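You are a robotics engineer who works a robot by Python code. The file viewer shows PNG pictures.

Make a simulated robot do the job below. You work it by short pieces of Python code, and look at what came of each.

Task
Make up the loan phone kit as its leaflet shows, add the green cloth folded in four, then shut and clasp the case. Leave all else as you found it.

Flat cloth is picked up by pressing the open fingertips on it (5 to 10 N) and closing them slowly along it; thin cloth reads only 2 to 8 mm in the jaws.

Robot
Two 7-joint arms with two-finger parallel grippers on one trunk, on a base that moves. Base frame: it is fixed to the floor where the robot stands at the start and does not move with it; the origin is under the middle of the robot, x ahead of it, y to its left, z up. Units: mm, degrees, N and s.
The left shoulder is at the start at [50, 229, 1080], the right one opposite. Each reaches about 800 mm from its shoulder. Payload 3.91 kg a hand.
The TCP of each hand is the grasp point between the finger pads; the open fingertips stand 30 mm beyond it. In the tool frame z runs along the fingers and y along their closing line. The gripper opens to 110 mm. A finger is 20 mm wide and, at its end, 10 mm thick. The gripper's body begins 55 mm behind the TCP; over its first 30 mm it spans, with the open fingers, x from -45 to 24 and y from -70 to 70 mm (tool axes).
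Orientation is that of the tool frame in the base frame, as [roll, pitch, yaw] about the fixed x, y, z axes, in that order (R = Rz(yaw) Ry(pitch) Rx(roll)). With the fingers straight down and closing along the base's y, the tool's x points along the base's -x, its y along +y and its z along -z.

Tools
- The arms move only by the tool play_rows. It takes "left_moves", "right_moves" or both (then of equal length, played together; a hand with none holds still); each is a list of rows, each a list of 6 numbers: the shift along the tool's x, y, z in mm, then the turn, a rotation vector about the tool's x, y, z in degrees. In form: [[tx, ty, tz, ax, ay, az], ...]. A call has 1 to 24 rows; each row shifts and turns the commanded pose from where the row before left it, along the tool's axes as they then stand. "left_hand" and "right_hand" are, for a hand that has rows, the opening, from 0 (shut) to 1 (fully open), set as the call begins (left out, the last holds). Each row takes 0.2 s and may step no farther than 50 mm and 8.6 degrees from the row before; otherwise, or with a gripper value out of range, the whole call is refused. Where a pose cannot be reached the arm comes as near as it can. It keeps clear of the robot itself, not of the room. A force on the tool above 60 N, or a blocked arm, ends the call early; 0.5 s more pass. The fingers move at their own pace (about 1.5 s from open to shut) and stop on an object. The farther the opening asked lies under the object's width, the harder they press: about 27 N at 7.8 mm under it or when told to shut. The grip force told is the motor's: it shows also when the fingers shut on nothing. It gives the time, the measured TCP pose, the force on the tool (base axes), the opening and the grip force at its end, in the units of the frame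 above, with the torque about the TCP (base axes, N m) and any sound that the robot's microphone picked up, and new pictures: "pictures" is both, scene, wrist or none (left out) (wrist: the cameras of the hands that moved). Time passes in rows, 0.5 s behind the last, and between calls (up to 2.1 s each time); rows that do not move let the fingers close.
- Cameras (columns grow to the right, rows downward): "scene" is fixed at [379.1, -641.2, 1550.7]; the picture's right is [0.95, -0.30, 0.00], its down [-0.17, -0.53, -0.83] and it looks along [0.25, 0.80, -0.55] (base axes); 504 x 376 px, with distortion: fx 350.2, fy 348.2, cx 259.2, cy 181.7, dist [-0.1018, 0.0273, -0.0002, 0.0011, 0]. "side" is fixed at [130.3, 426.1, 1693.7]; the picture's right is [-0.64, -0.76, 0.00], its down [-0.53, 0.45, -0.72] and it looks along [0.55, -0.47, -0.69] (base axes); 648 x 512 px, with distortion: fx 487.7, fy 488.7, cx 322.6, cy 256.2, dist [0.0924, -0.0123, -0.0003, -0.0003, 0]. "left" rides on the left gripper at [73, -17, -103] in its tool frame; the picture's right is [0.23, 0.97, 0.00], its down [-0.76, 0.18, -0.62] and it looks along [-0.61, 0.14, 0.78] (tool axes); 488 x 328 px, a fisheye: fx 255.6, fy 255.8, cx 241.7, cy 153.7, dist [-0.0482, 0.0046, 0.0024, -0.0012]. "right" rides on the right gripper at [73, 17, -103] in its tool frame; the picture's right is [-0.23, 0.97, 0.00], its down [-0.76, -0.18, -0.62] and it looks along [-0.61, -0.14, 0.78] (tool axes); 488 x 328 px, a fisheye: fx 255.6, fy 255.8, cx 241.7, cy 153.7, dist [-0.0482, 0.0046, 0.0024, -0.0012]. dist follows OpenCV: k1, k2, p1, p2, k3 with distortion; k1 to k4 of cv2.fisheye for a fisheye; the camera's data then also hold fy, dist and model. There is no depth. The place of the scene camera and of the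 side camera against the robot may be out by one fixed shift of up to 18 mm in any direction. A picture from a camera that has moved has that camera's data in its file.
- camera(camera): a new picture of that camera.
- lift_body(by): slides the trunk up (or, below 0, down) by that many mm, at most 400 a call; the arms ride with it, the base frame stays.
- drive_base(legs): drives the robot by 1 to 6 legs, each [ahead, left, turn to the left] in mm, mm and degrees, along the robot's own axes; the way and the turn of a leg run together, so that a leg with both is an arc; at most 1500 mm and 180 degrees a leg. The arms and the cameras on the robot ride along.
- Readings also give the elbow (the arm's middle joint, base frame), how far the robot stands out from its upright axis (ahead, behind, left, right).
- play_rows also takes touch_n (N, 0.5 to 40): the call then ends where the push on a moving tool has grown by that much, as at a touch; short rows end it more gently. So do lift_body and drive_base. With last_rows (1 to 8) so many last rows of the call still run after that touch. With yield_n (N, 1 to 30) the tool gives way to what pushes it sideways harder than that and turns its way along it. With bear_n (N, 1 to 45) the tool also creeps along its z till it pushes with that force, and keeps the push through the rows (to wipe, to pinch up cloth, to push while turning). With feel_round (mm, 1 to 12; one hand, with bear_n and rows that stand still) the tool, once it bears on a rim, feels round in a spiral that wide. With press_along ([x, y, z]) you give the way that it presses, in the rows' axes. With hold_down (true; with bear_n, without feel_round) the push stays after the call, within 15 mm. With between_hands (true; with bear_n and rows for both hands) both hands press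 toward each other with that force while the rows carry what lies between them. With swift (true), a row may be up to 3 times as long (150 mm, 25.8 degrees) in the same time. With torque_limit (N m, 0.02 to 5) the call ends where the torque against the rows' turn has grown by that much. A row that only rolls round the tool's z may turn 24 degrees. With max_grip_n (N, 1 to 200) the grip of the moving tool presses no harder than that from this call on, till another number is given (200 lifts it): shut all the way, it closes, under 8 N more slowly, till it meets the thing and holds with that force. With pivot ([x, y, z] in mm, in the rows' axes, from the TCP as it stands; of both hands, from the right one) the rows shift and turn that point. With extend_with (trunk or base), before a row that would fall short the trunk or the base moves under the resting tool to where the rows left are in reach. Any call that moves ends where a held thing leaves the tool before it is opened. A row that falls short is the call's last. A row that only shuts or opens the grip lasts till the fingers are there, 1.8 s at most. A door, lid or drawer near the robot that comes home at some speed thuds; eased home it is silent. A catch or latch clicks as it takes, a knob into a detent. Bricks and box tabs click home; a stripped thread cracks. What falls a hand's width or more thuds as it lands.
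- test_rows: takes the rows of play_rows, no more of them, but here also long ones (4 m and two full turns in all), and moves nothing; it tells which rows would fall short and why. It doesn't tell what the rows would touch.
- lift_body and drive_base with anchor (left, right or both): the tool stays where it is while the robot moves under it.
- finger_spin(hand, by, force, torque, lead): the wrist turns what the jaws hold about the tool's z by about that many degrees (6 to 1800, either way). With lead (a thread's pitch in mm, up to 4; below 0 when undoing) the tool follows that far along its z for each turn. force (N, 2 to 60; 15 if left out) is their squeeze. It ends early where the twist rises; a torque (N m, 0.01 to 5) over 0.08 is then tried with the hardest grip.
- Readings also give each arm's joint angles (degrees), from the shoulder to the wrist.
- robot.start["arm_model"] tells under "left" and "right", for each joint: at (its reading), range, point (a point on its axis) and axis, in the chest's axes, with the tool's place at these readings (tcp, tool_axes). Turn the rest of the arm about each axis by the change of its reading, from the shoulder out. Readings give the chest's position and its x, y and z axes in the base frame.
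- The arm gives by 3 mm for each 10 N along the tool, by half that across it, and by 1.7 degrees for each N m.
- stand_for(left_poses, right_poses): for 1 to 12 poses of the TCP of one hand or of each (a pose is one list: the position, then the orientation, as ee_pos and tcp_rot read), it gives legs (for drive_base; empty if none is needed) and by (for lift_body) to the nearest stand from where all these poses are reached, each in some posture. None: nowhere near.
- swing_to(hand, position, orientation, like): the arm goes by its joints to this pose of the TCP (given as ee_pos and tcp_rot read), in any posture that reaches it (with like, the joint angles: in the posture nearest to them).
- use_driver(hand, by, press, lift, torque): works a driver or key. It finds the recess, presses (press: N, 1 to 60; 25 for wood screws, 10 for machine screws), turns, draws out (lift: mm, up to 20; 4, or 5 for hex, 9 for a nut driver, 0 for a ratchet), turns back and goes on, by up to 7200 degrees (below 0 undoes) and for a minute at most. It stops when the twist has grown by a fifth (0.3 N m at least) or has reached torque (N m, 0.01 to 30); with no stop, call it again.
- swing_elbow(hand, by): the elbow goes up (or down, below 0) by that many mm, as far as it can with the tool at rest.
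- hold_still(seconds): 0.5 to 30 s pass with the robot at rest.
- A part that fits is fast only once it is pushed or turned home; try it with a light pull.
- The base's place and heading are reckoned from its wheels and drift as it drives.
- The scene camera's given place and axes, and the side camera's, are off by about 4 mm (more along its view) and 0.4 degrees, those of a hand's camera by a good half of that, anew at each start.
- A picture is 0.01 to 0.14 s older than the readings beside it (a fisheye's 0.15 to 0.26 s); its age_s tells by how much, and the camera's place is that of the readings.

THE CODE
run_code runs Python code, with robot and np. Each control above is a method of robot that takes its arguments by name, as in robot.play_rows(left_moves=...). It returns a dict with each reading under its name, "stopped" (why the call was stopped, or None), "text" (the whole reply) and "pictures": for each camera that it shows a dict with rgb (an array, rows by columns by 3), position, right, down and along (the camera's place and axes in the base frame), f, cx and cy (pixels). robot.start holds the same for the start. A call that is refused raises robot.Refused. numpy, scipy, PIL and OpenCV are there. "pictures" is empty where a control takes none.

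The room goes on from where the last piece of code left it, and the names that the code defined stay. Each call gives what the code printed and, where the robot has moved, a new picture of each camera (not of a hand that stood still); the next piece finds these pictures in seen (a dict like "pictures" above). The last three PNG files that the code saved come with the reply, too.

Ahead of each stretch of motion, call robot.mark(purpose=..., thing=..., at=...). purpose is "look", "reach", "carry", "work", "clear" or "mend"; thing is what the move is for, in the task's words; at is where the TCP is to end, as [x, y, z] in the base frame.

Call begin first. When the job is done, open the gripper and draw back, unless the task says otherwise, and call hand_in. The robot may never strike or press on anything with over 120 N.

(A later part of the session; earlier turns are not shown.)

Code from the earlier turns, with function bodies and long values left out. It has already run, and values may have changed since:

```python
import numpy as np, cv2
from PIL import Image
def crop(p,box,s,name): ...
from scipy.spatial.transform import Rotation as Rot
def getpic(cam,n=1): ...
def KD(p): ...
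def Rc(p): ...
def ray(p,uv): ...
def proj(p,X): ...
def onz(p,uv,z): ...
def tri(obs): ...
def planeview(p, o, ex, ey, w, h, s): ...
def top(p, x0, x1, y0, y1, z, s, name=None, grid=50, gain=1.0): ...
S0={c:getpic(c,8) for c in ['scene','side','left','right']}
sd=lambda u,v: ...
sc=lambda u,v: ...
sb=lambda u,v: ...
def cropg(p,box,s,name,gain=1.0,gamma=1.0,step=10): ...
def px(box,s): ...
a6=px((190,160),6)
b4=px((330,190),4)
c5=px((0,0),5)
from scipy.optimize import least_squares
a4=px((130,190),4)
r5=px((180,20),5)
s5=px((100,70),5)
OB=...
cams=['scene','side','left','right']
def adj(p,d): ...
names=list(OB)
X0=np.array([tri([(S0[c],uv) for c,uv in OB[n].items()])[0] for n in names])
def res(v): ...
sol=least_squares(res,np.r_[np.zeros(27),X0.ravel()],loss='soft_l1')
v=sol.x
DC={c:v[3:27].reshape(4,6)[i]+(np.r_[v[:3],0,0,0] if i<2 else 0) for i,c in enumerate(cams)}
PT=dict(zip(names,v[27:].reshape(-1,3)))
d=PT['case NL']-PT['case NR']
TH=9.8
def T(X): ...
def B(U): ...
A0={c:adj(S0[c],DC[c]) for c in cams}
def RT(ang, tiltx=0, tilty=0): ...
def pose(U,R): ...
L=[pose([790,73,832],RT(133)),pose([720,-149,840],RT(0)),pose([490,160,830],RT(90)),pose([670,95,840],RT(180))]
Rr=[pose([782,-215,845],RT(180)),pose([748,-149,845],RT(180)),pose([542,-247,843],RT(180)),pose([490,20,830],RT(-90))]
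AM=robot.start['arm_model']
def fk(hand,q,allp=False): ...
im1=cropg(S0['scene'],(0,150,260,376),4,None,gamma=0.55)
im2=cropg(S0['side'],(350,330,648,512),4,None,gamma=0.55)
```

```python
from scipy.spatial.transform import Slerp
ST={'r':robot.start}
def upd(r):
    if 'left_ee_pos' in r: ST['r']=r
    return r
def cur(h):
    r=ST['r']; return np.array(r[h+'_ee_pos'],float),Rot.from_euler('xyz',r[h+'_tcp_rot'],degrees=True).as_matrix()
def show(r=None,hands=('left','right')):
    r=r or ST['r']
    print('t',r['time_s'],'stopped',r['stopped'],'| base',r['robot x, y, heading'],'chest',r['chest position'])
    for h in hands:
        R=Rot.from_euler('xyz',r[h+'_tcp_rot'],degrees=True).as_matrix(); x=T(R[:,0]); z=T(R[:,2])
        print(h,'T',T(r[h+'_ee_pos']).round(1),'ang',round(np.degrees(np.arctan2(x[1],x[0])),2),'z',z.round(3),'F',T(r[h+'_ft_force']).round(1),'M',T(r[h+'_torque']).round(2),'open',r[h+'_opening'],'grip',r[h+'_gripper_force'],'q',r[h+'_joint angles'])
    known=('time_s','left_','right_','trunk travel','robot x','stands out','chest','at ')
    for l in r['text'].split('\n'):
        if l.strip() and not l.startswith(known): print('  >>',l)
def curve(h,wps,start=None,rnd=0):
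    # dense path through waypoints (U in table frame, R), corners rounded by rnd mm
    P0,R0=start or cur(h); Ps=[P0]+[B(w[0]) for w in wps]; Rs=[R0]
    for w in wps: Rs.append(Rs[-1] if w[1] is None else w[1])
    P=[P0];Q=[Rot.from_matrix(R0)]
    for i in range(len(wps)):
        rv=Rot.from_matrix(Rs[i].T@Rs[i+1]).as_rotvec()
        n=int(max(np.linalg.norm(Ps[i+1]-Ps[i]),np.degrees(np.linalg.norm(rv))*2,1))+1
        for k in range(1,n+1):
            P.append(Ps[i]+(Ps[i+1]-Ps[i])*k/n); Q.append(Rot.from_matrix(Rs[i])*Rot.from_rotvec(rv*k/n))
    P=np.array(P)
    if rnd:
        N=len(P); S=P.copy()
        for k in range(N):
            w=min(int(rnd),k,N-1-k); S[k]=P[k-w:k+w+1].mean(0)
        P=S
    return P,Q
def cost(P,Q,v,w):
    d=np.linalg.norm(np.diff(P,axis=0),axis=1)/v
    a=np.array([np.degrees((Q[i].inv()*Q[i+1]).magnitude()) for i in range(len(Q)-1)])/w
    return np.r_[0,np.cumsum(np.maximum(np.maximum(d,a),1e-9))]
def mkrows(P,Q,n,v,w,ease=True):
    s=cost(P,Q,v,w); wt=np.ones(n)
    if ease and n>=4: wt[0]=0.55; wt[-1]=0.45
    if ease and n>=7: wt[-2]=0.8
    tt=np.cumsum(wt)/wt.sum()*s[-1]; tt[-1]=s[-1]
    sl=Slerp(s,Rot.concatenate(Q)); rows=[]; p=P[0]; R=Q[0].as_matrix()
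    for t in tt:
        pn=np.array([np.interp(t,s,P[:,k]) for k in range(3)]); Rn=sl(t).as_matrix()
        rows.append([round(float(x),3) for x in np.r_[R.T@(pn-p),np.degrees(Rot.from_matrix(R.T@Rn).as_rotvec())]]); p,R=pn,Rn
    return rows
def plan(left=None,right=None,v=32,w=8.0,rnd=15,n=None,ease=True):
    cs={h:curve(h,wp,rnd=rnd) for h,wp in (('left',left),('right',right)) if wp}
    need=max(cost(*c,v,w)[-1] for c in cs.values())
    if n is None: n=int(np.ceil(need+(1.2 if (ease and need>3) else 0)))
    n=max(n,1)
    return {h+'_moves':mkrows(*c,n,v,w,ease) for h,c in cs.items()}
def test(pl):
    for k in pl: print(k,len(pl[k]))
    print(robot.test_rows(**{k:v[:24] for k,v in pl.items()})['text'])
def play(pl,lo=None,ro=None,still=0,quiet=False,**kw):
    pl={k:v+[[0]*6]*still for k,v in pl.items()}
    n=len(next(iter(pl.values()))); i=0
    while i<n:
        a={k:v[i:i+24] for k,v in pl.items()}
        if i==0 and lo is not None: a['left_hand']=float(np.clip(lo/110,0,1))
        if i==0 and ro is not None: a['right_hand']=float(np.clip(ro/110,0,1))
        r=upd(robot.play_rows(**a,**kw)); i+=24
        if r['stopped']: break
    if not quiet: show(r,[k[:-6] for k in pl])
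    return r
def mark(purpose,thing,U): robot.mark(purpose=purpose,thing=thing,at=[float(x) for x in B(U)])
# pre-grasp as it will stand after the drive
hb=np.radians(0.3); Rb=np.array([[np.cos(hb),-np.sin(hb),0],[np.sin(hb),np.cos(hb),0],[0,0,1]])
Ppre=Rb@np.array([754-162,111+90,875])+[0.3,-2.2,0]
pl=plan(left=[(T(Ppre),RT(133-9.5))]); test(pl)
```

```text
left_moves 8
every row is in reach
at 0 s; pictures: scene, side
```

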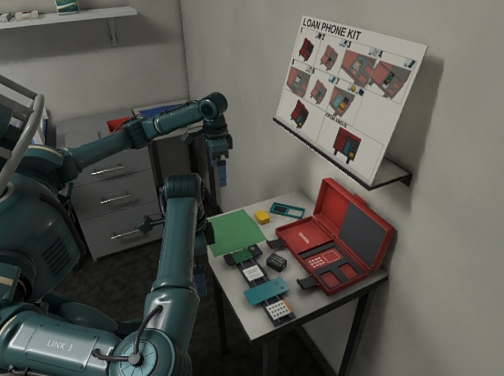

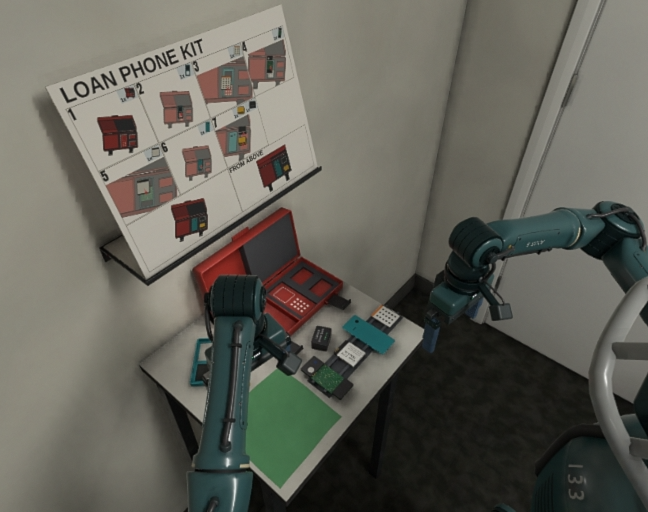

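```python
mark('reach','phone front shell',T(Ppre))
r=play(pl,lo=78)
print(r['text'])
S1={c:getpic(c,4) for c in ['scene','side','left']}
print(S1['left']['position'])
```

```text
t 2.0 stopped None | base [0.3, -2.2, 0.3] chest [-0.5, -0.5, 1081.0]
left T [615.7  98.4 874.4] ang 123.4 z [-0.003 -0.002 -1.   ] F [ 0.1 -0.1  0.2] M [ 0.    0.   -0.01] open 78.2 grip 0.0 q [81.7, 27.5, -77.2, 63.0, 79.5, -94.5, -12.6]
  >> left joints allow a turn about the tool's z of: [160.0, -180.0]
time_s: 2.0
left_ee_pos: [590.0, 201.8, 874.4]
left_tcp_rot: [-179.8, 0.0, 133.2]
left_ft_force: [0.1, -0.1, 0.2]
left_torque: [0.0, 0.0, -0.01]
left_opening: 78.2
left_gripper_force: 0.0
left_joint angles: [81.7, 27.5, -77.2, 63.0, 79.5, -94.5, -12.6]
left_elbow: [332.8, 354.7, 1043.9]
right_ee_pos: [400.1, -114.4, 997.1]
right_tcp_rot: [179.9, 0.0, 180.0]
right_ft_force: [-0.2, 0.3, -0.1]
right_torque: [0.02, 0.01, 0.01]
right_opening: 110.1
right_gripper_force: 0.0
right_joint angles: [96.0, 35.3, -77.0, 109.7, -79.6, 103.8, -103.7]
right_elbow: [309.4, -392.6, 1113.9]
left joints allow a turn about the tool's z of: [160.0, -180.0]
trunk travel left (down, up): [-300.0, 203.0]
robot x, y, heading: [0.3, -2.2, 0.3]
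stands out: [647.0, 295.0, 423.0, 456.0]
chest position: [-0.5, -0.5, 1081.0]
chest axes: [[1.0, 0.0, 0.0], [0.0, 1.0, 0.0], [0.0, 0.0, 1.0]]
[526.7 243.5 975. ]
at 2 s; pictures: scene, left, side
```

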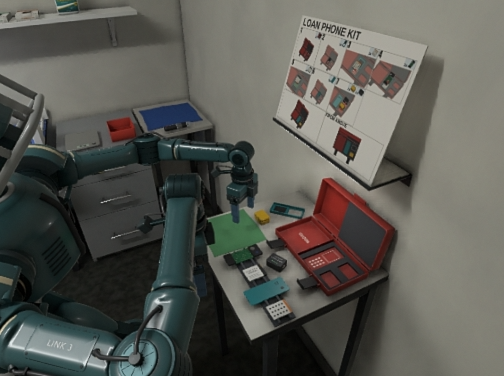

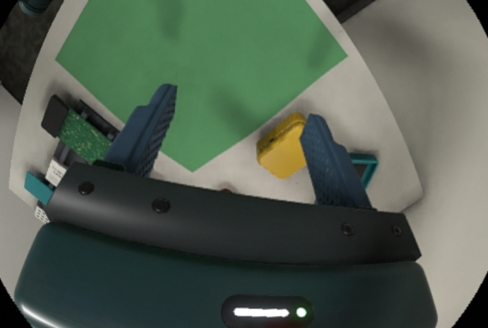

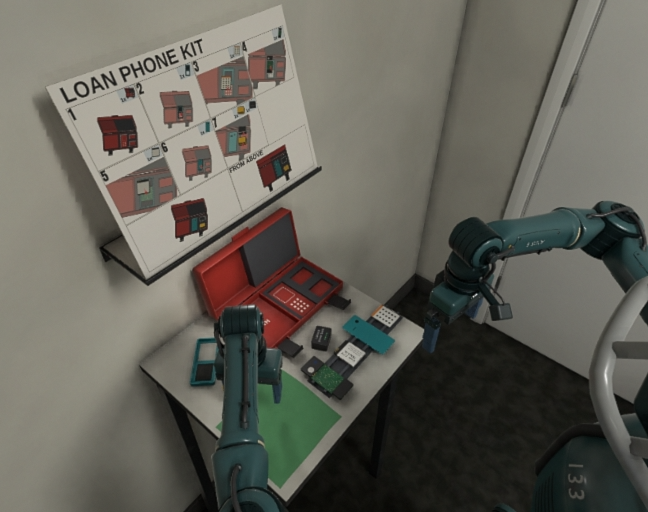

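```python
p=adj(S1['scene'],DC['scene']); P,R=cur('left')
im=cropg(p,(200,110,300,240),8,None,gamma=0.7)
for dz in (-30,0,55,103,190,215,225,235):
    for q in proj(p,[P+[0,0,dz]]): cv2.circle(im,(int((q[0]-200+.5)*8),int((q[1]-110+.5)*8)),2,(255,0,0),-1); cv2.putText(im,str(dz),(int((q[0]-200)*8)+10,int((q[1]-110+.5)*8)),0,0.4,(255,0,0),1)
W=P+[0,0,190]; d=W-p['position']; d/=np.linalg.norm(d); e1=np.cross(d,[0,0,1]); e1/=np.linalg.norm(e1); e2=np.cross(d,e1)
for rad,col in ((30,(0,255,0)),(40,(0,255,255))):
    for q in proj(p,[W+rad*(np.cos(a)*e1+np.sin(a)*e2) for a in np.linspace(0,6.28,40)]): cv2.circle(im,(int((q[0]-200+.5)*8),int((q[1]-110+.5)*8)),1,col,-1)
Image.fromarray(im).save('a.png')
cropg(S1['side'],(180,200,360,400),6,'b.png',gamma=0.75)
```

```text
at 2 s; pictures: a.png, b.png
```

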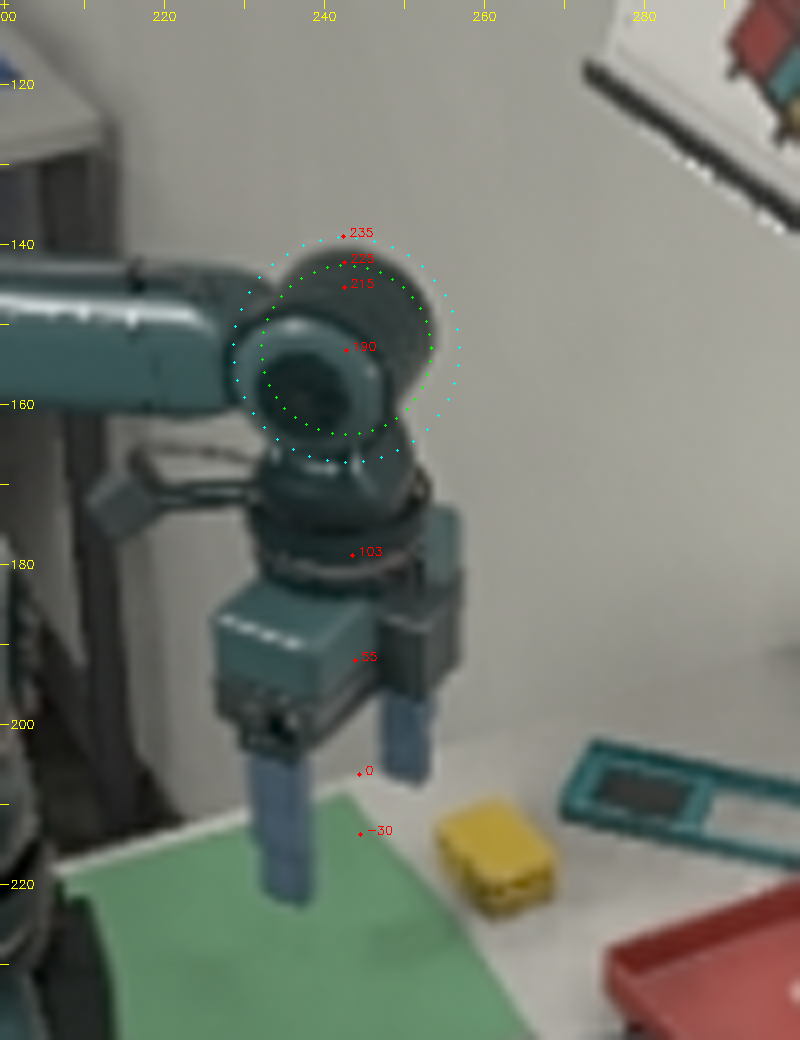

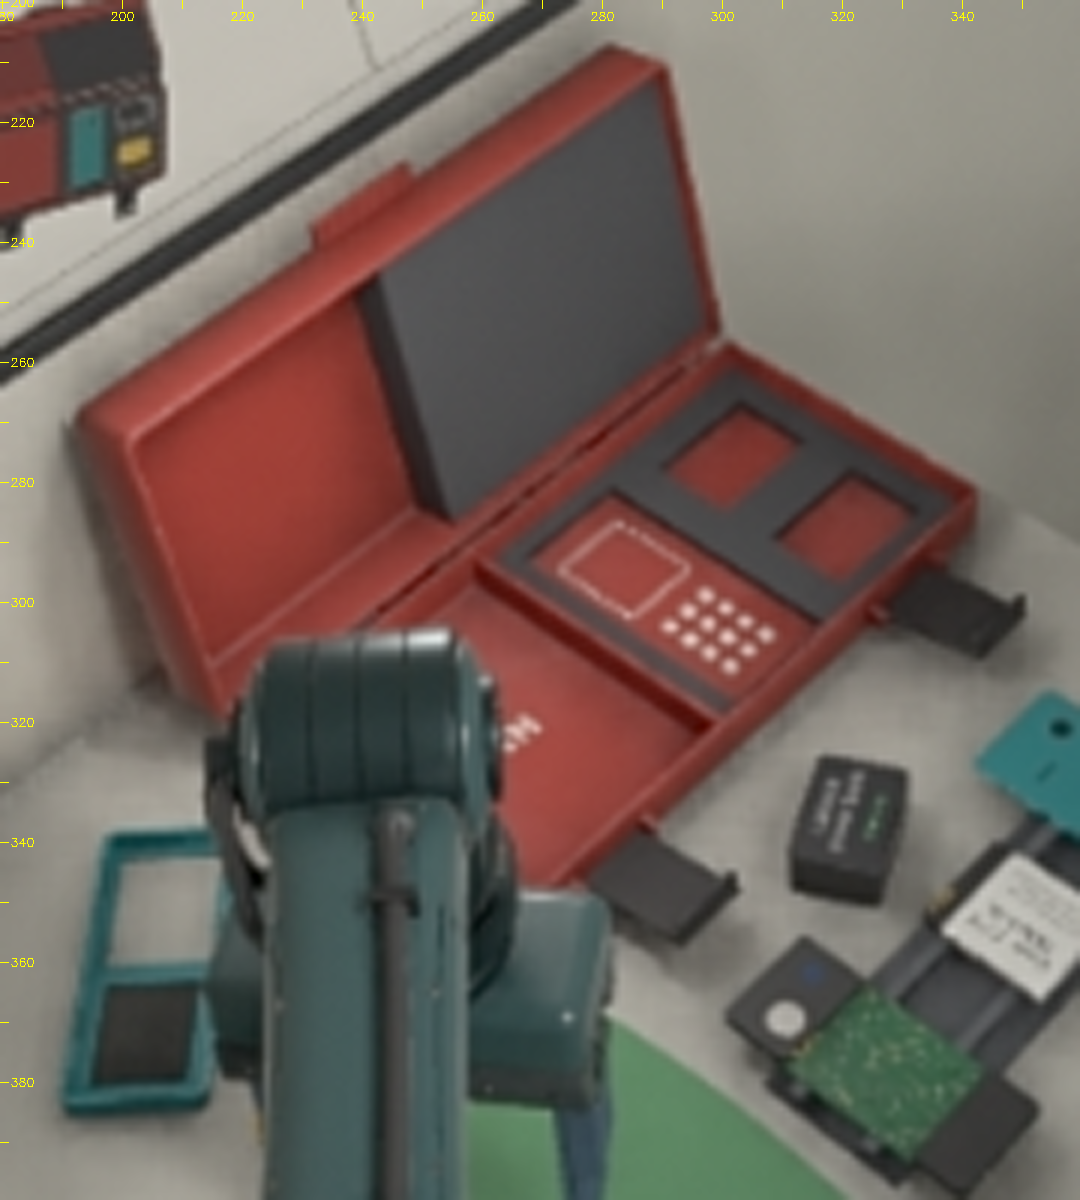

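```python
mark('reach','phone front shell',[754,111,875])
r=upd(robot.drive_base(legs=[[168.8,-74.0,9.5]])); show(r)
print('base T',T(list(r['robot x, y, heading'][:2])+[0]))
S2={c:getpic(c,6) for c in cams}
cropg(S2['left'],(80,0,400,220),4,'a.png',gamma=0.8)
cropg(S2['right'],(120,0,488,220),4,'b.png',gamma=1)
```

```text
t 3.8 stopped None | base [171.9, -58.7, 9.9] chest [174.4, -58.8, 1080.7]
left T [750.  115.8 874.4] ang 133.5 z [-0.004 -0.001 -1.   ] F [-0.1 -0.5  0.3] M [ 0.01 -0.    0.01] open 78.2 grip 0.1 q [81.7, 27.6, -77.2, 63.1, 79.5, -94.5, -12.3]
right T [ 560.9 -202.1  997.4] ang -180.0 z [-0.  0. -1.] F [-0.3  0.6  0.3] M [ 0.02  0.04 -0.01] open 110.1 grip 0.1 q [96.0, 35.3, -77.0, 109.7, -79.6, 103.8, -103.7]
base T [159.40032015 -87.10245655   0.        ]
at 4 s; pictures: scene, right, left, side, a.png, b.png
```

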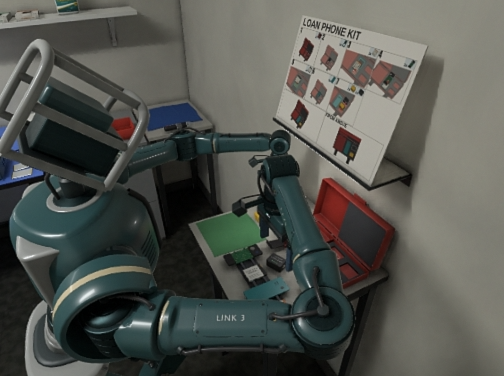

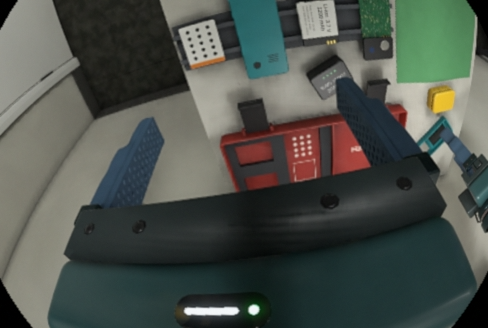

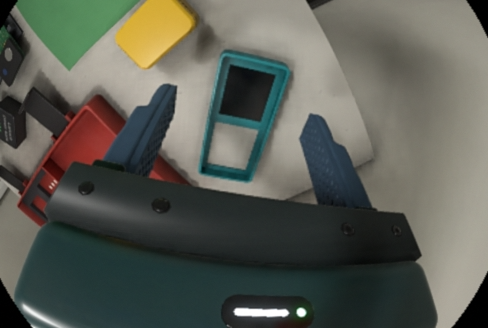

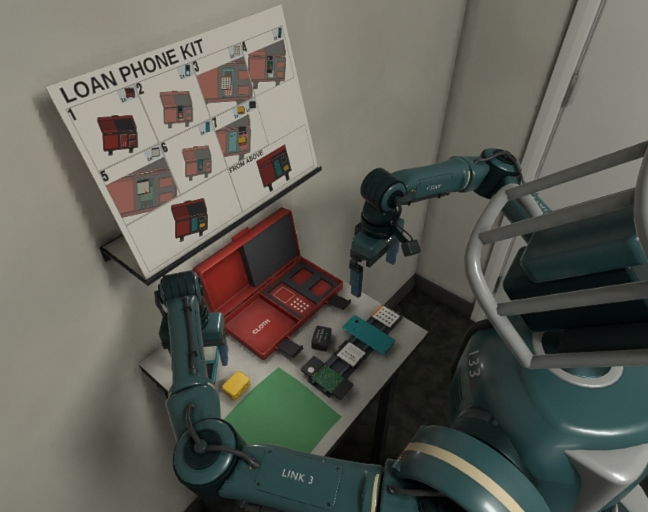

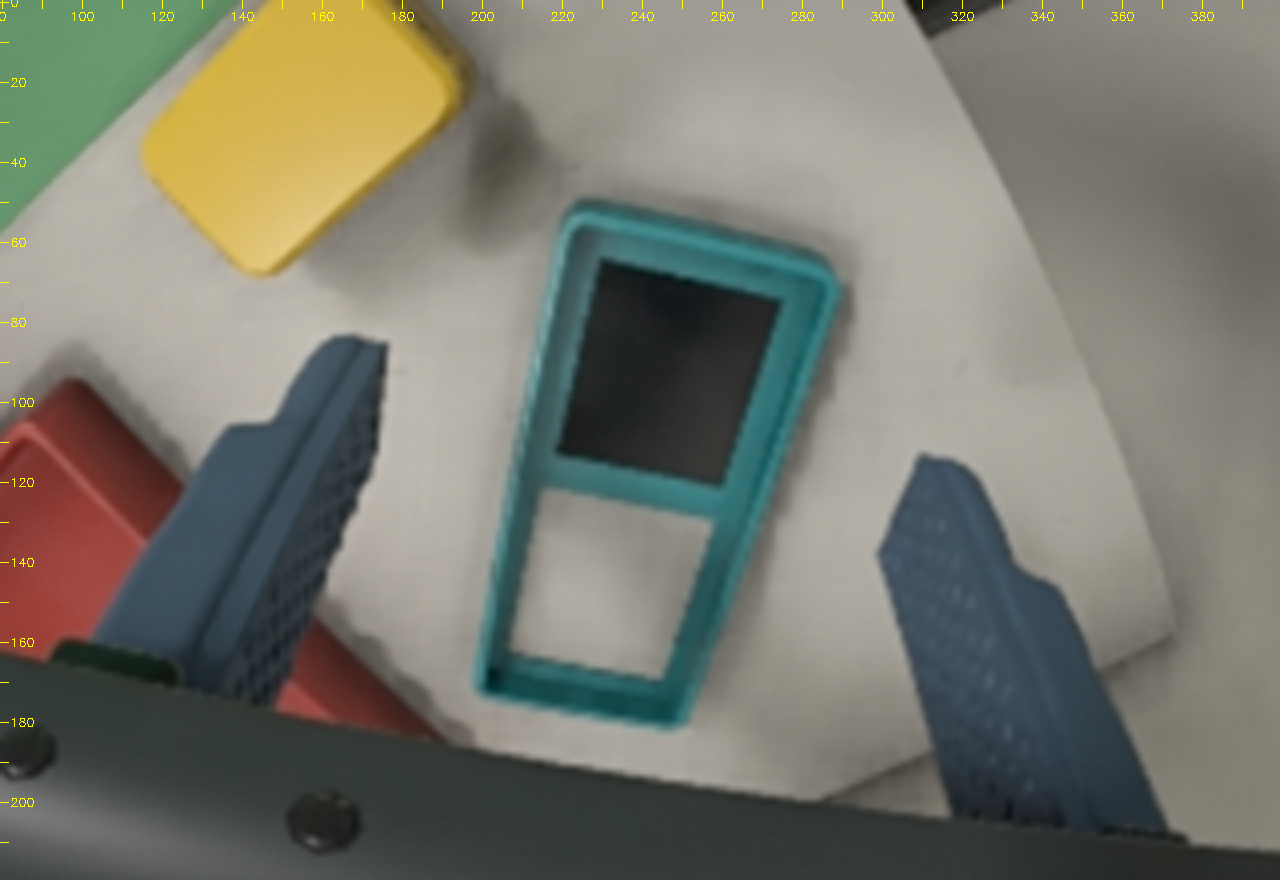

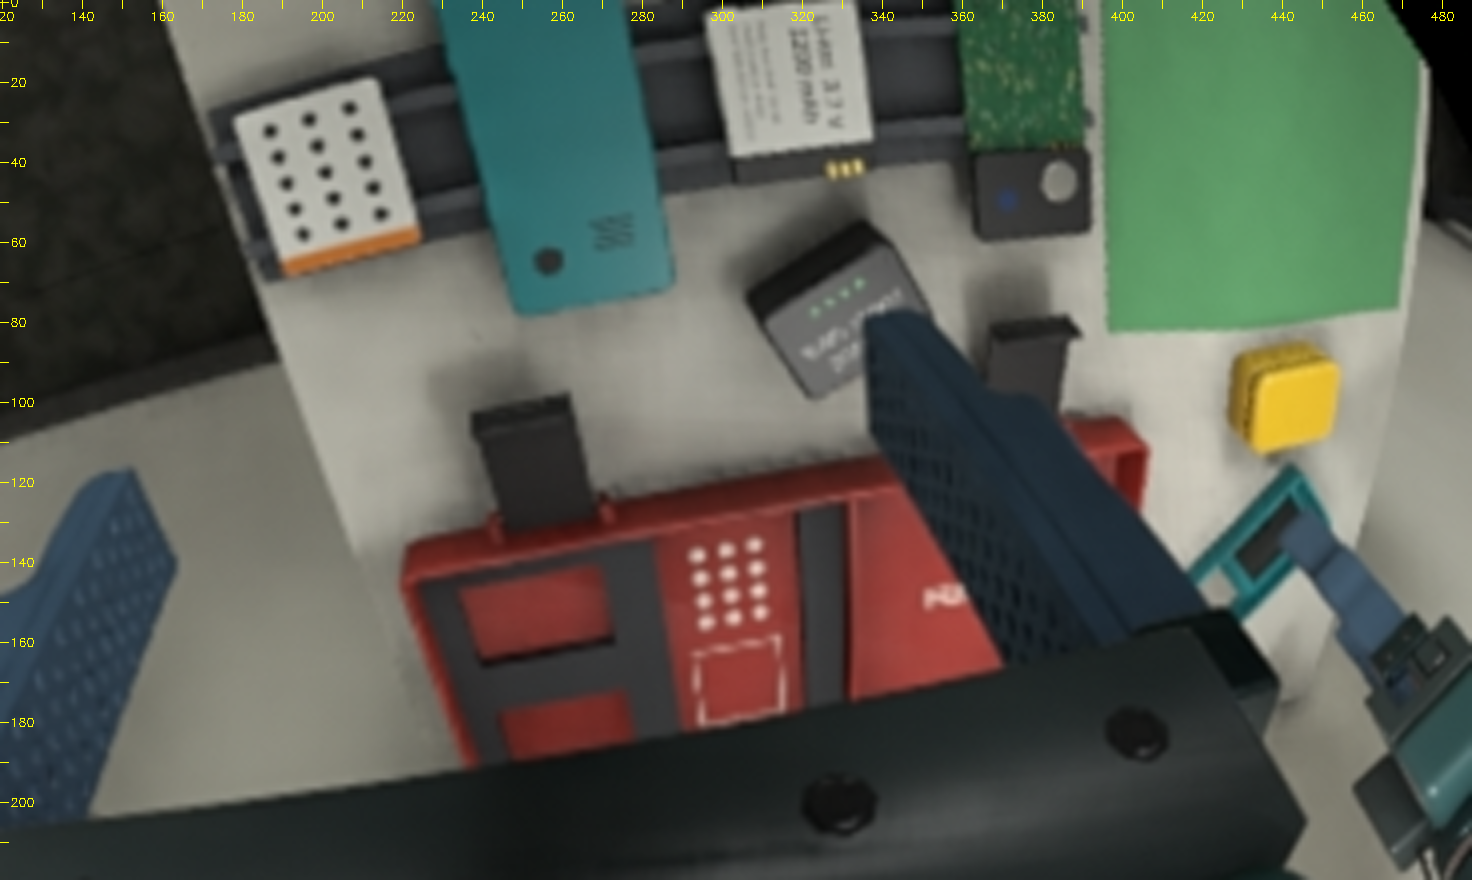

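```python
def camtool(p,h,r):
    P=np.array(r[h+'_ee_pos']);R=Rot.from_euler('xyz',r[h+'_tcp_rot'],degrees=True).as_matrix()
    return R.T@(p['position']-P), R.T@Rc(p)
for p,h,r in ((S0['left'],'left',robot.start),(S2['left'],'left',ST['r']),(S0['right'],'right',robot.start),(S2['right'],'right',ST['r'])):
    t,R=camtool(p,h,r); print(h,t.round(2),R.T.round(4).tolist())
rr=robot.camera(camera='left'); print(rr['text']); print(rr.keys())
def overlay(p,box,s,pts=(),lines=(),name=None,gamma=0.8,gain=1.0):
    im=cropg(p,box,s,None,gamma=gamma,gain=gain)
    f=lambda q:(int(round(((q[0]-box[0]+.5)*s-.5)*16)),int(round(((q[1]-box[1]+.5)*s-.5)*16)))
    for X in pts: cv2.circle(im,f(proj(p,X)[0]),32,(255,0,255),-1,cv2.LINE_AA,4)
    for L in lines:
        L=np.array(L,float)
        for a,b in zip(L[:-1],L[1:]):
            q=proj(p,np.linspace(a,b,12))
            for i in range(11): cv2.line(im,f(q[i]),f(q[i+1]),(255,0,255),1,cv2.LINE_AA,4)
    if name: Image.fromarray(im).save(name)
    return im
def fing(h,r=None):
    r=r or ST['r']; P=np.array(r[h+'_ee_pos']);R=Rot.from_euler('xyz',r[h+'_tcp_rot'],degrees=True).as_matrix(); o=r[h+'_opening']/2
    return [[P+R@np.array(q) for q in ([10,s*o,-20],[10,s*o,30],[-10,s*o,30],[-10,s*o,-20])] for s in (-1,1)]
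overlay(S2['left'],(120,70,360,210),6,lines=fing('left'),name='a.png',gamma=0.6)
overlay(S2['right'],(100,60,400,210),5,lines=fing('right'),name='b.png',gamma=0.6)
```

```text
left [  74.73  -16.57 -101.  ] [[0.2238, 0.9746, -0.0002], [-0.763, 0.175, -0.6222], [-0.6064, 0.1394, 0.7828]]
left [  73.45  -18.68 -102.11] [[0.2254, 0.9743, -0.0008], [-0.7614, 0.1757, -0.624], [-0.6078, 0.1413, 0.7814]]
right [  72.5    15.98 -103.57] [[-0.2269, 0.9739, 0.0021], [-0.761, -0.1759, -0.6245], [-0.6078, -0.1433, 0.781]]
right [  72.7    16.21 -103.5 ] [[-0.2273, 0.9738, 0.0003], [-0.7619, -0.1777, -0.6228], [-0.6064, -0.1418, 0.7824]]
taken
dict_keys(['stopped', 'text', 'taken', 'pictures'])
at 4 s; pictures: a.png, b.png
```

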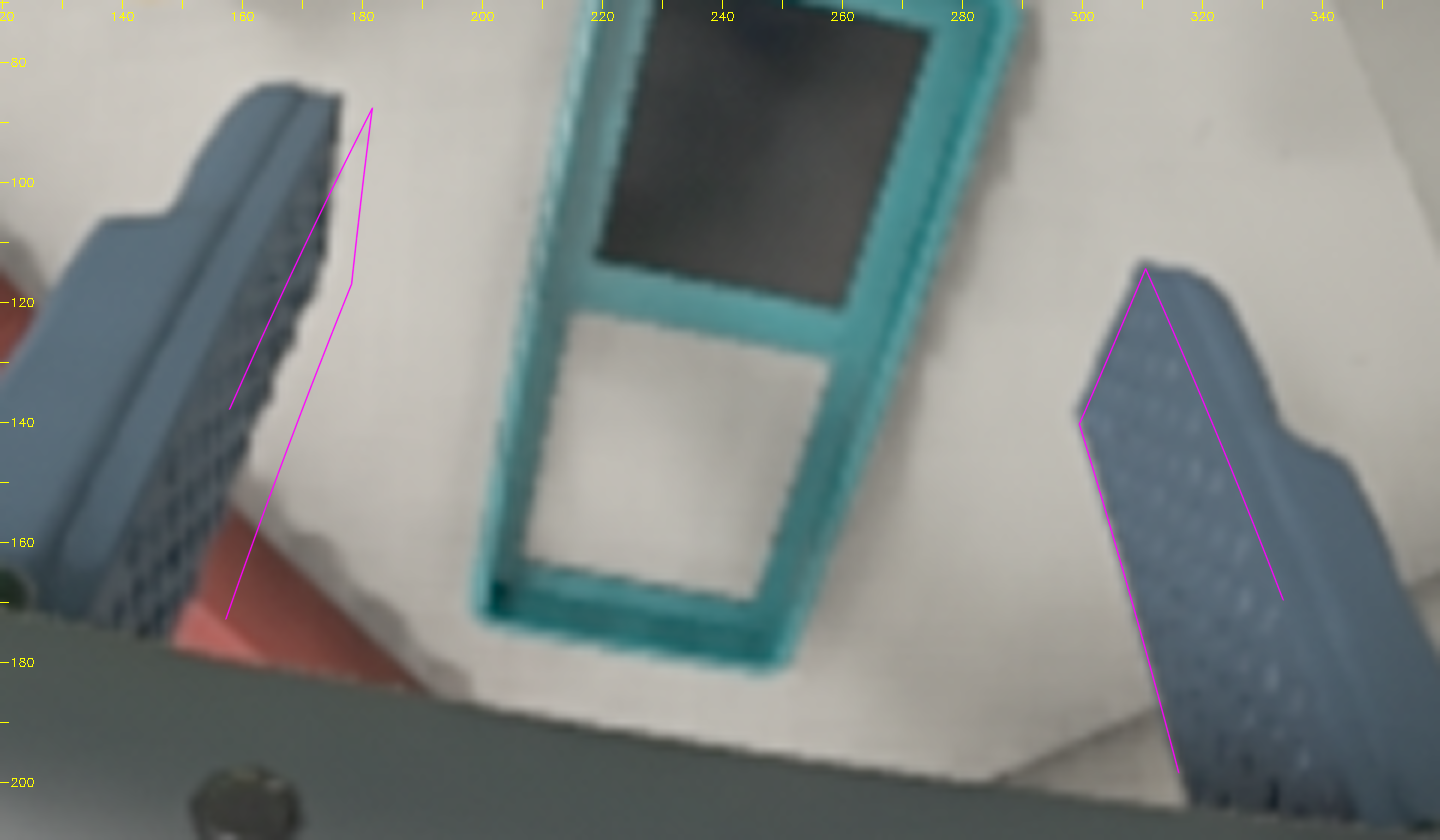

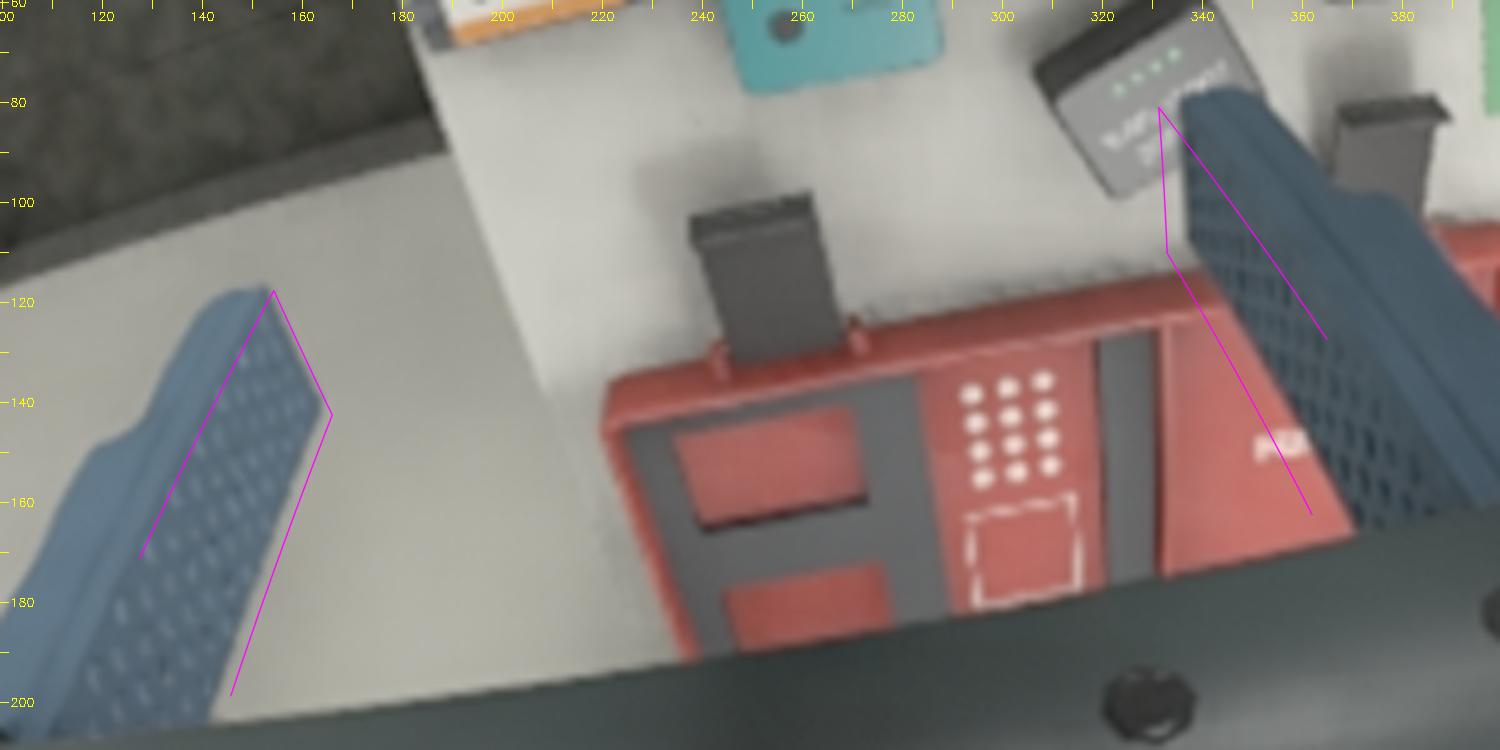

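```python
def tile(items,s,name,gamma=0.6):
    ims=[]
    for p,(u,v),hw in items:
        ims.append(cropg(p,(u-hw,v-hw,u+hw,v+hw),s,None,gamma=gamma,step=5))
    rows=[np.hstack(ims[i:i+2]) for i in range(0,len(ims),2)]
    Image.fromarray(np.vstack(rows)).save(name)
tile([(S0['left'],(145,95),25),(S0['left'],(335,135),25),(S1['left'],(170,100),25),(S1['left'],(310,128),25)],12,'a.png')
tile([(S0['right'],(152,130),25),(S0['right'],(345,95),25),(S2['right'],(152,130),25),(S2['right'],(345,95),25)],12,'b.png')
```

```text
at 4 s; pictures: a.png, b.png
```

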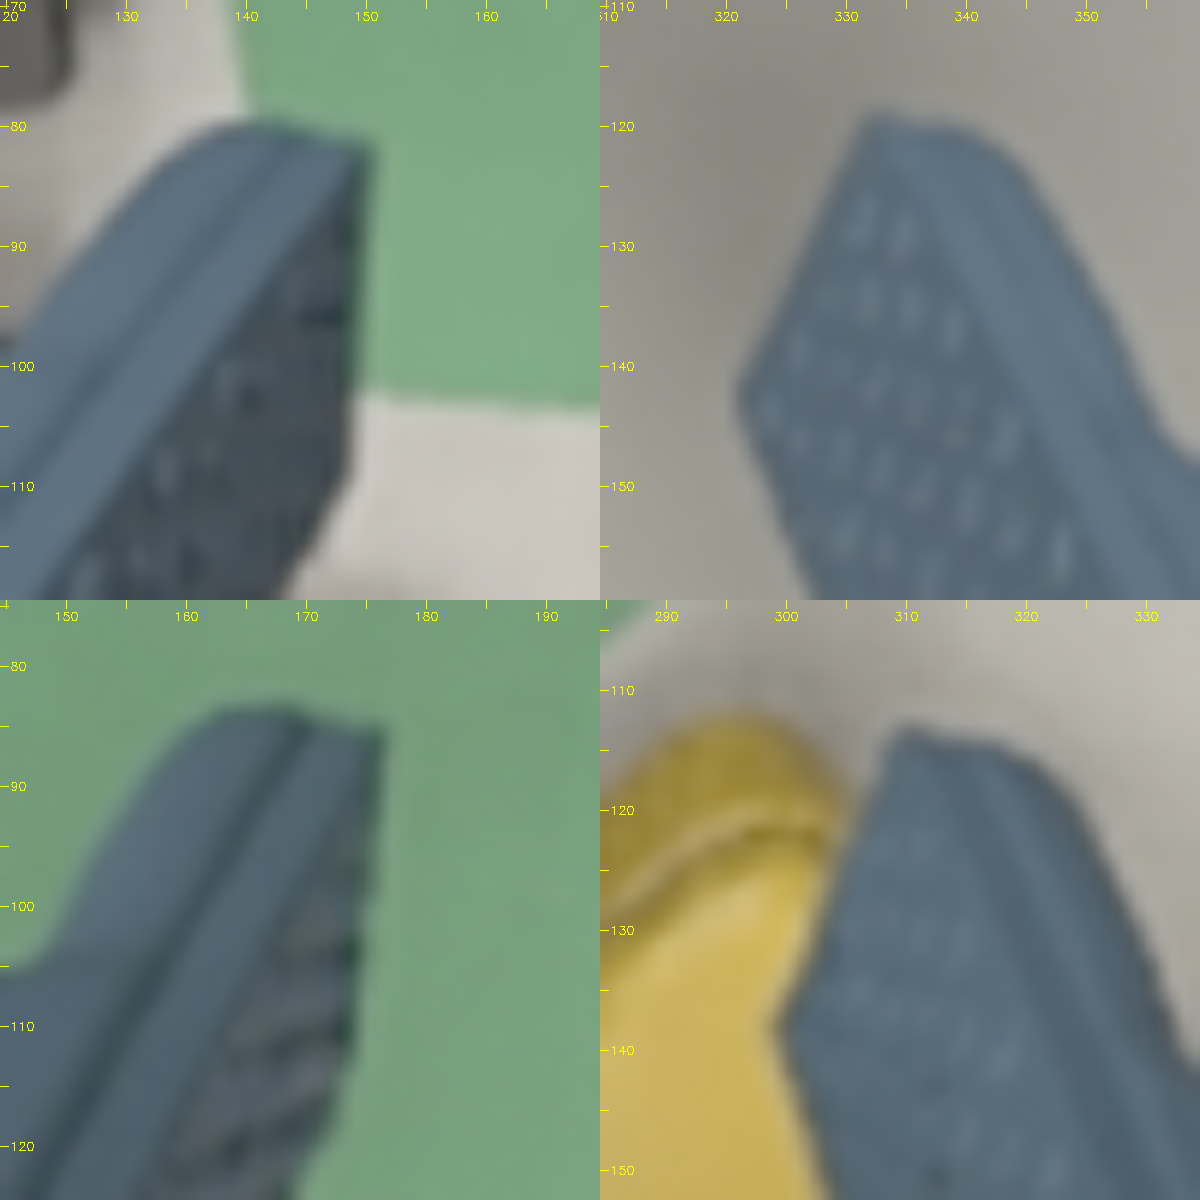

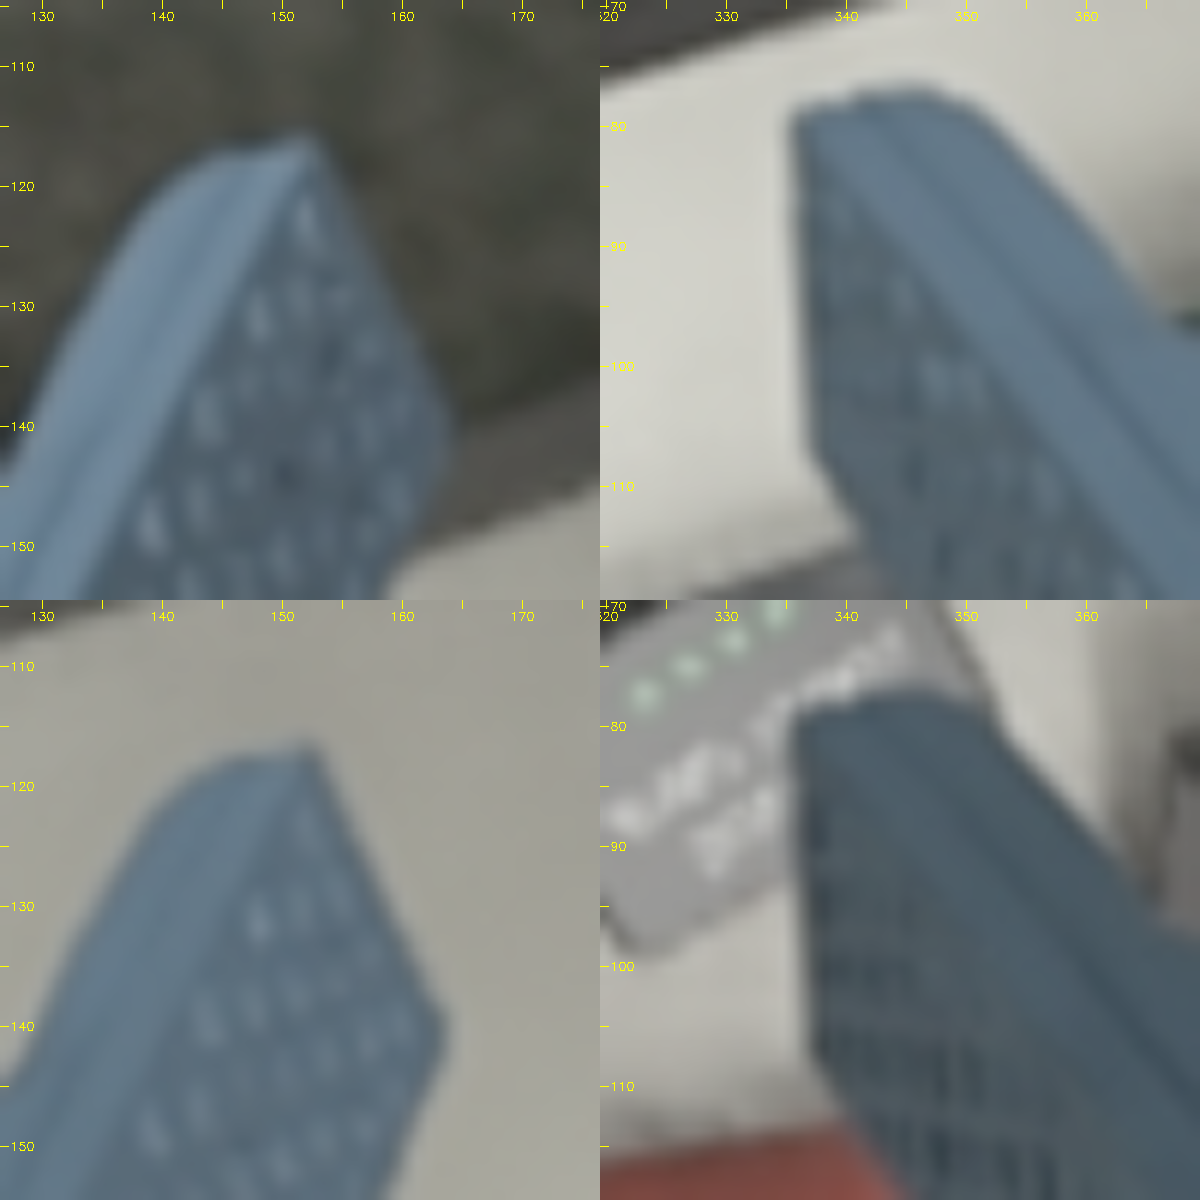

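```python
def nomcam(h):
    s=-1 if h=='left' else 1
    pos=np.array([73.,17*s,-103.]); al=np.array([-0.607,-0.1412*s,0.782]); al/=np.linalg.norm(al)
    rt=np.array([-al[1]/abs(al[0])*-1*-1,1,0.]); rt=np.array([al[1],-al[0],0]); rt/=np.linalg.norm(rt); dn=np.cross(al,rt)
    p={k:S0[h][k] for k in ('f','fy','cx','cy','dist','model')}; p.update(position=pos,right=rt,down=dn,along=al); return p
NC={h:nomcam(h) for h in ('left','right')}
print(NC['left']['right'],NC['left']['down'],NC['right']['right'],NC['right']['down'])
FO={'left':[(110.2,-1,10,(150.7,81.5)),(110.2,-1,-10,(148.8,109.5)),(110.2,1,10,(331.9,118.3)),(110.2,1,-10,(320.6,142.5)),(78.2,-1,10,(176.6,84.8)),(78.2,1,10,(309.3,112.5)),(78.2,1,-10,(298.9,138.2))],
'right':[(110.1,-1,10,(152.7,115.7)),(110.1,-1,-10,(164.0,141.0)),(110.1,1,10,(335.4,78.6)),(110.1,1,-10,(336.9,107.5))]}
def resf(v):
    r=[]
    for i,h in enumerate(('left','right')):
        c=adj(NC[h],v[6*i:6*i+6])
        for o,s,x,uv in FO[h]: r+=list((proj(c,[np.sign(x)*(10+v[13]),s*(o/2+v[12]),30+v[14]])[0]-uv)/0.35)
        r+=list(v[6*i:6*i+3]/1.3)+list(v[6*i+3:6*i+6]/0.2)
    return np.r_[r,v[12]/2,v[13]/0.4,v[14]/0.7]
so=least_squares(resf,np.zeros(15)); print(so.x.round(2)); print(resf(so.x).round(1))
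CT={h:adj(NC[h],so.x[6*i:6*i+6]) for i,h in enumerate(('left','right'))}
def intool(h,p): q=dict(CT[h]); q['rgb']=p['rgb']; return q
def toolview(h,p,z,x0,x1,y0,y1,s,name=None,gamma=0.8,grid=10,lines=()):
    # plane z of the tool frame; up = -x (away from the camera side), right = -y
    q=intool(h,p); q['rgb']=(np.asarray(q['rgb'],np.float32)/255)**gamma*255
    im=np.ascontiguousarray(planeview(q,[x0,y1,z],[0,-1,0],[1,0,0],y1-y0,x1-x0,s))
    for x in np.arange(np.ceil(x0/grid)*grid,x1,grid):
        r=int(round((x-x0)*s)); cv2.putText(im,str(int(x)),(2,r+4),0,0.4,(255,255,0),1)
        for y in np.arange(np.ceil(y0/grid)*grid,y1,grid): cv2.drawMarker(im,(int(round((y1-y)*s)),r),(255,255,0),cv2.MARKER_CROSS,4,1)
    for y in np.arange(np.ceil(y0/grid)*grid,y1,grid): cv2.putText(im,str(int(y)),(int(round((y1-y)*s))-10,12),0,0.4,(255,255,0),1)
    for L in lines: cv2.polylines(im,[np.array([[(y1-y)*s*16,(x-x0)*s*16] for x,y in L]).round().astype(np.int32)],False,(255,0,255),1,cv2.LINE_AA,4)
    if name: Image.fromarray(im).save(name)
    return im
Image.fromarray(np.hstack([toolview('left',S2['left'],874.7-802,-100,40,-40,40,8),toolview('left',S2['left'],874.7-811,-100,40,-40,40,8)])).save('a.png')
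```

```text
[0.22657014 0.97399485 0.        ] [-0.76169808  0.17718578 -0.62323449] [-0.22657014  0.97399485  0.        ] [-0.76169808 -0.17718578 -0.62323449]
[-0.2   0.27 -0.44 -0.04 -0.01  0.06 -1.71 -1.68  0.13  0.11 -0.05 -0.02
  1.51 -0.16  0.09]
[-0.3 -1.2  0.8  0.6  0.   0.1 -0.7  0.5 -0.4  0.6  0.8  0.  -0.2 -0.6
 -0.2  0.2 -0.3 -0.2 -0.1  0.3 -0.4  1.   0.4 -0.8 -0.  -0.  -0.2  0.
 -1.3 -1.3  0.1  0.5 -0.3 -0.1  0.8 -0.4  0.1]
at 4 s; pictures: a.png
```

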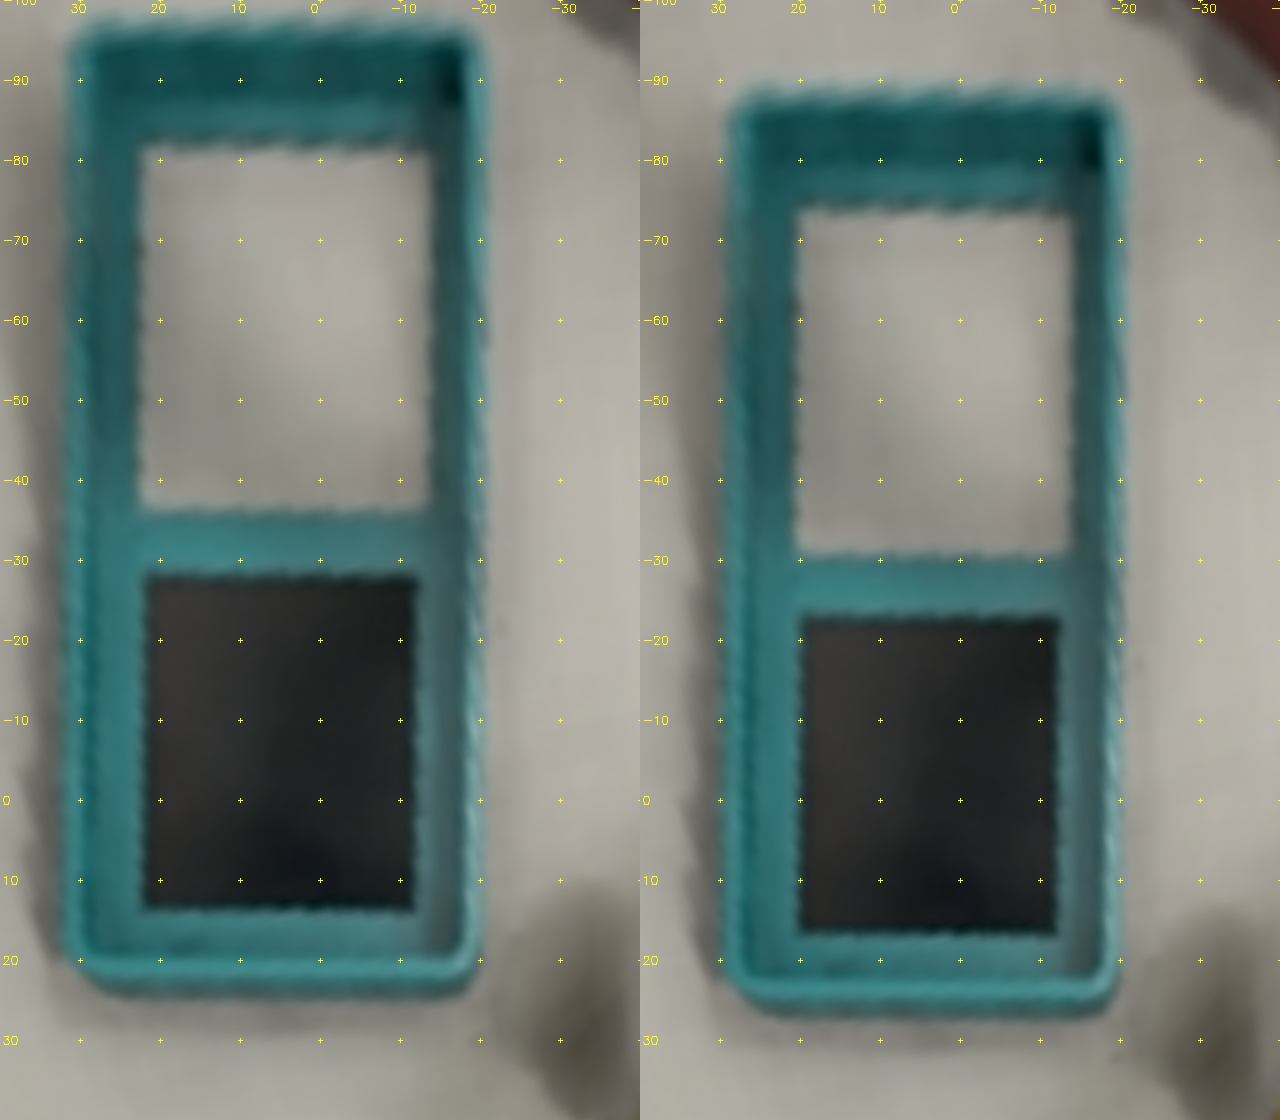

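```python
CMD={}
def est(h,p=None):
    # tool pose: mean of the reading and of what the camera's given place implies
    P,R=cur(h)
    if p is None: return P,R
    Rn=Rc(p)@Rc(NC[h]).T; Pn=p['position']-Rn@NC[h]['position']
    return (P+Pn)/2, Rot.from_matrix([R,Rn]).mean().as_matrix()
def world(h,p,PR=None):
    P,R=PR or est(h,p); q=dict(CT[h]); q['rgb']=p['rgb']; q['position']=P+R@CT[h]['position']; q['right'],q['down'],q['along']=(R@Rc(CT[h])).T; q['tool']=(P,R); return q
def tv(p,u0,u1,v0,v1,z,s,name=None,gamma=0.8,grid=10,lines=(),gain=1):
    q=dict(p); q['rgb']=(np.asarray(q['rgb'],np.float32)/255)**gamma*255*gain
    im=np.ascontiguousarray(planeview(q,B([u1,v1,z]),B([0,-1,0]),B([-1,0,0]),v1-v0,u1-u0,s))
    for x in np.arange(np.ceil(u0/grid)*grid,u1,grid):
        r=int(round((u1-x)*s)); cv2.putText(im,str(int(x)),(2,r+4),0,0.4,(255,255,0),1)
        for y in np.arange(np.ceil(v0/grid)*grid,v1,grid): cv2.drawMarker(im,(int(round((v1-y)*s)),r),(255,255,0),cv2.MARKER_CROSS,4,1)
    for y in np.arange(np.ceil(v0/grid)*grid,v1,grid): cv2.putText(im,str(int(y)),(int(round((v1-y)*s))-14,12),0,0.4,(255,255,0),1)
    for L in lines: cv2.polylines(im,[np.array([[(v1-y)*s*16,(u1-x)*s*16] for x,y in L]).round().astype(np.int32)],False,(255,0,255),1,cv2.LINE_AA,4)
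    if name: Image.fromarray(im).save(name)
    return im
W2={h:world(h,S2[h]) for h in ('left','right')}
for h in W2: print(h,T(W2[h]['tool'][0]).round(1))
A2={c:adj(S2[c],DC[c]) for c in ('side','scene')}
tv(W2['right'],670,830,-275,-90,805,6,'a.png')
tv(A2['side'],670,830,-275,-90,805,6,'b.png')
tv(A0['scene'],670,830,-275,-90,805,6,'c.png')
```

```text
left [749.2 115.4 874. ]
right [ 561.  -202.5  997.6]
at 4 s; pictures: a.png, b.png, c.png
```

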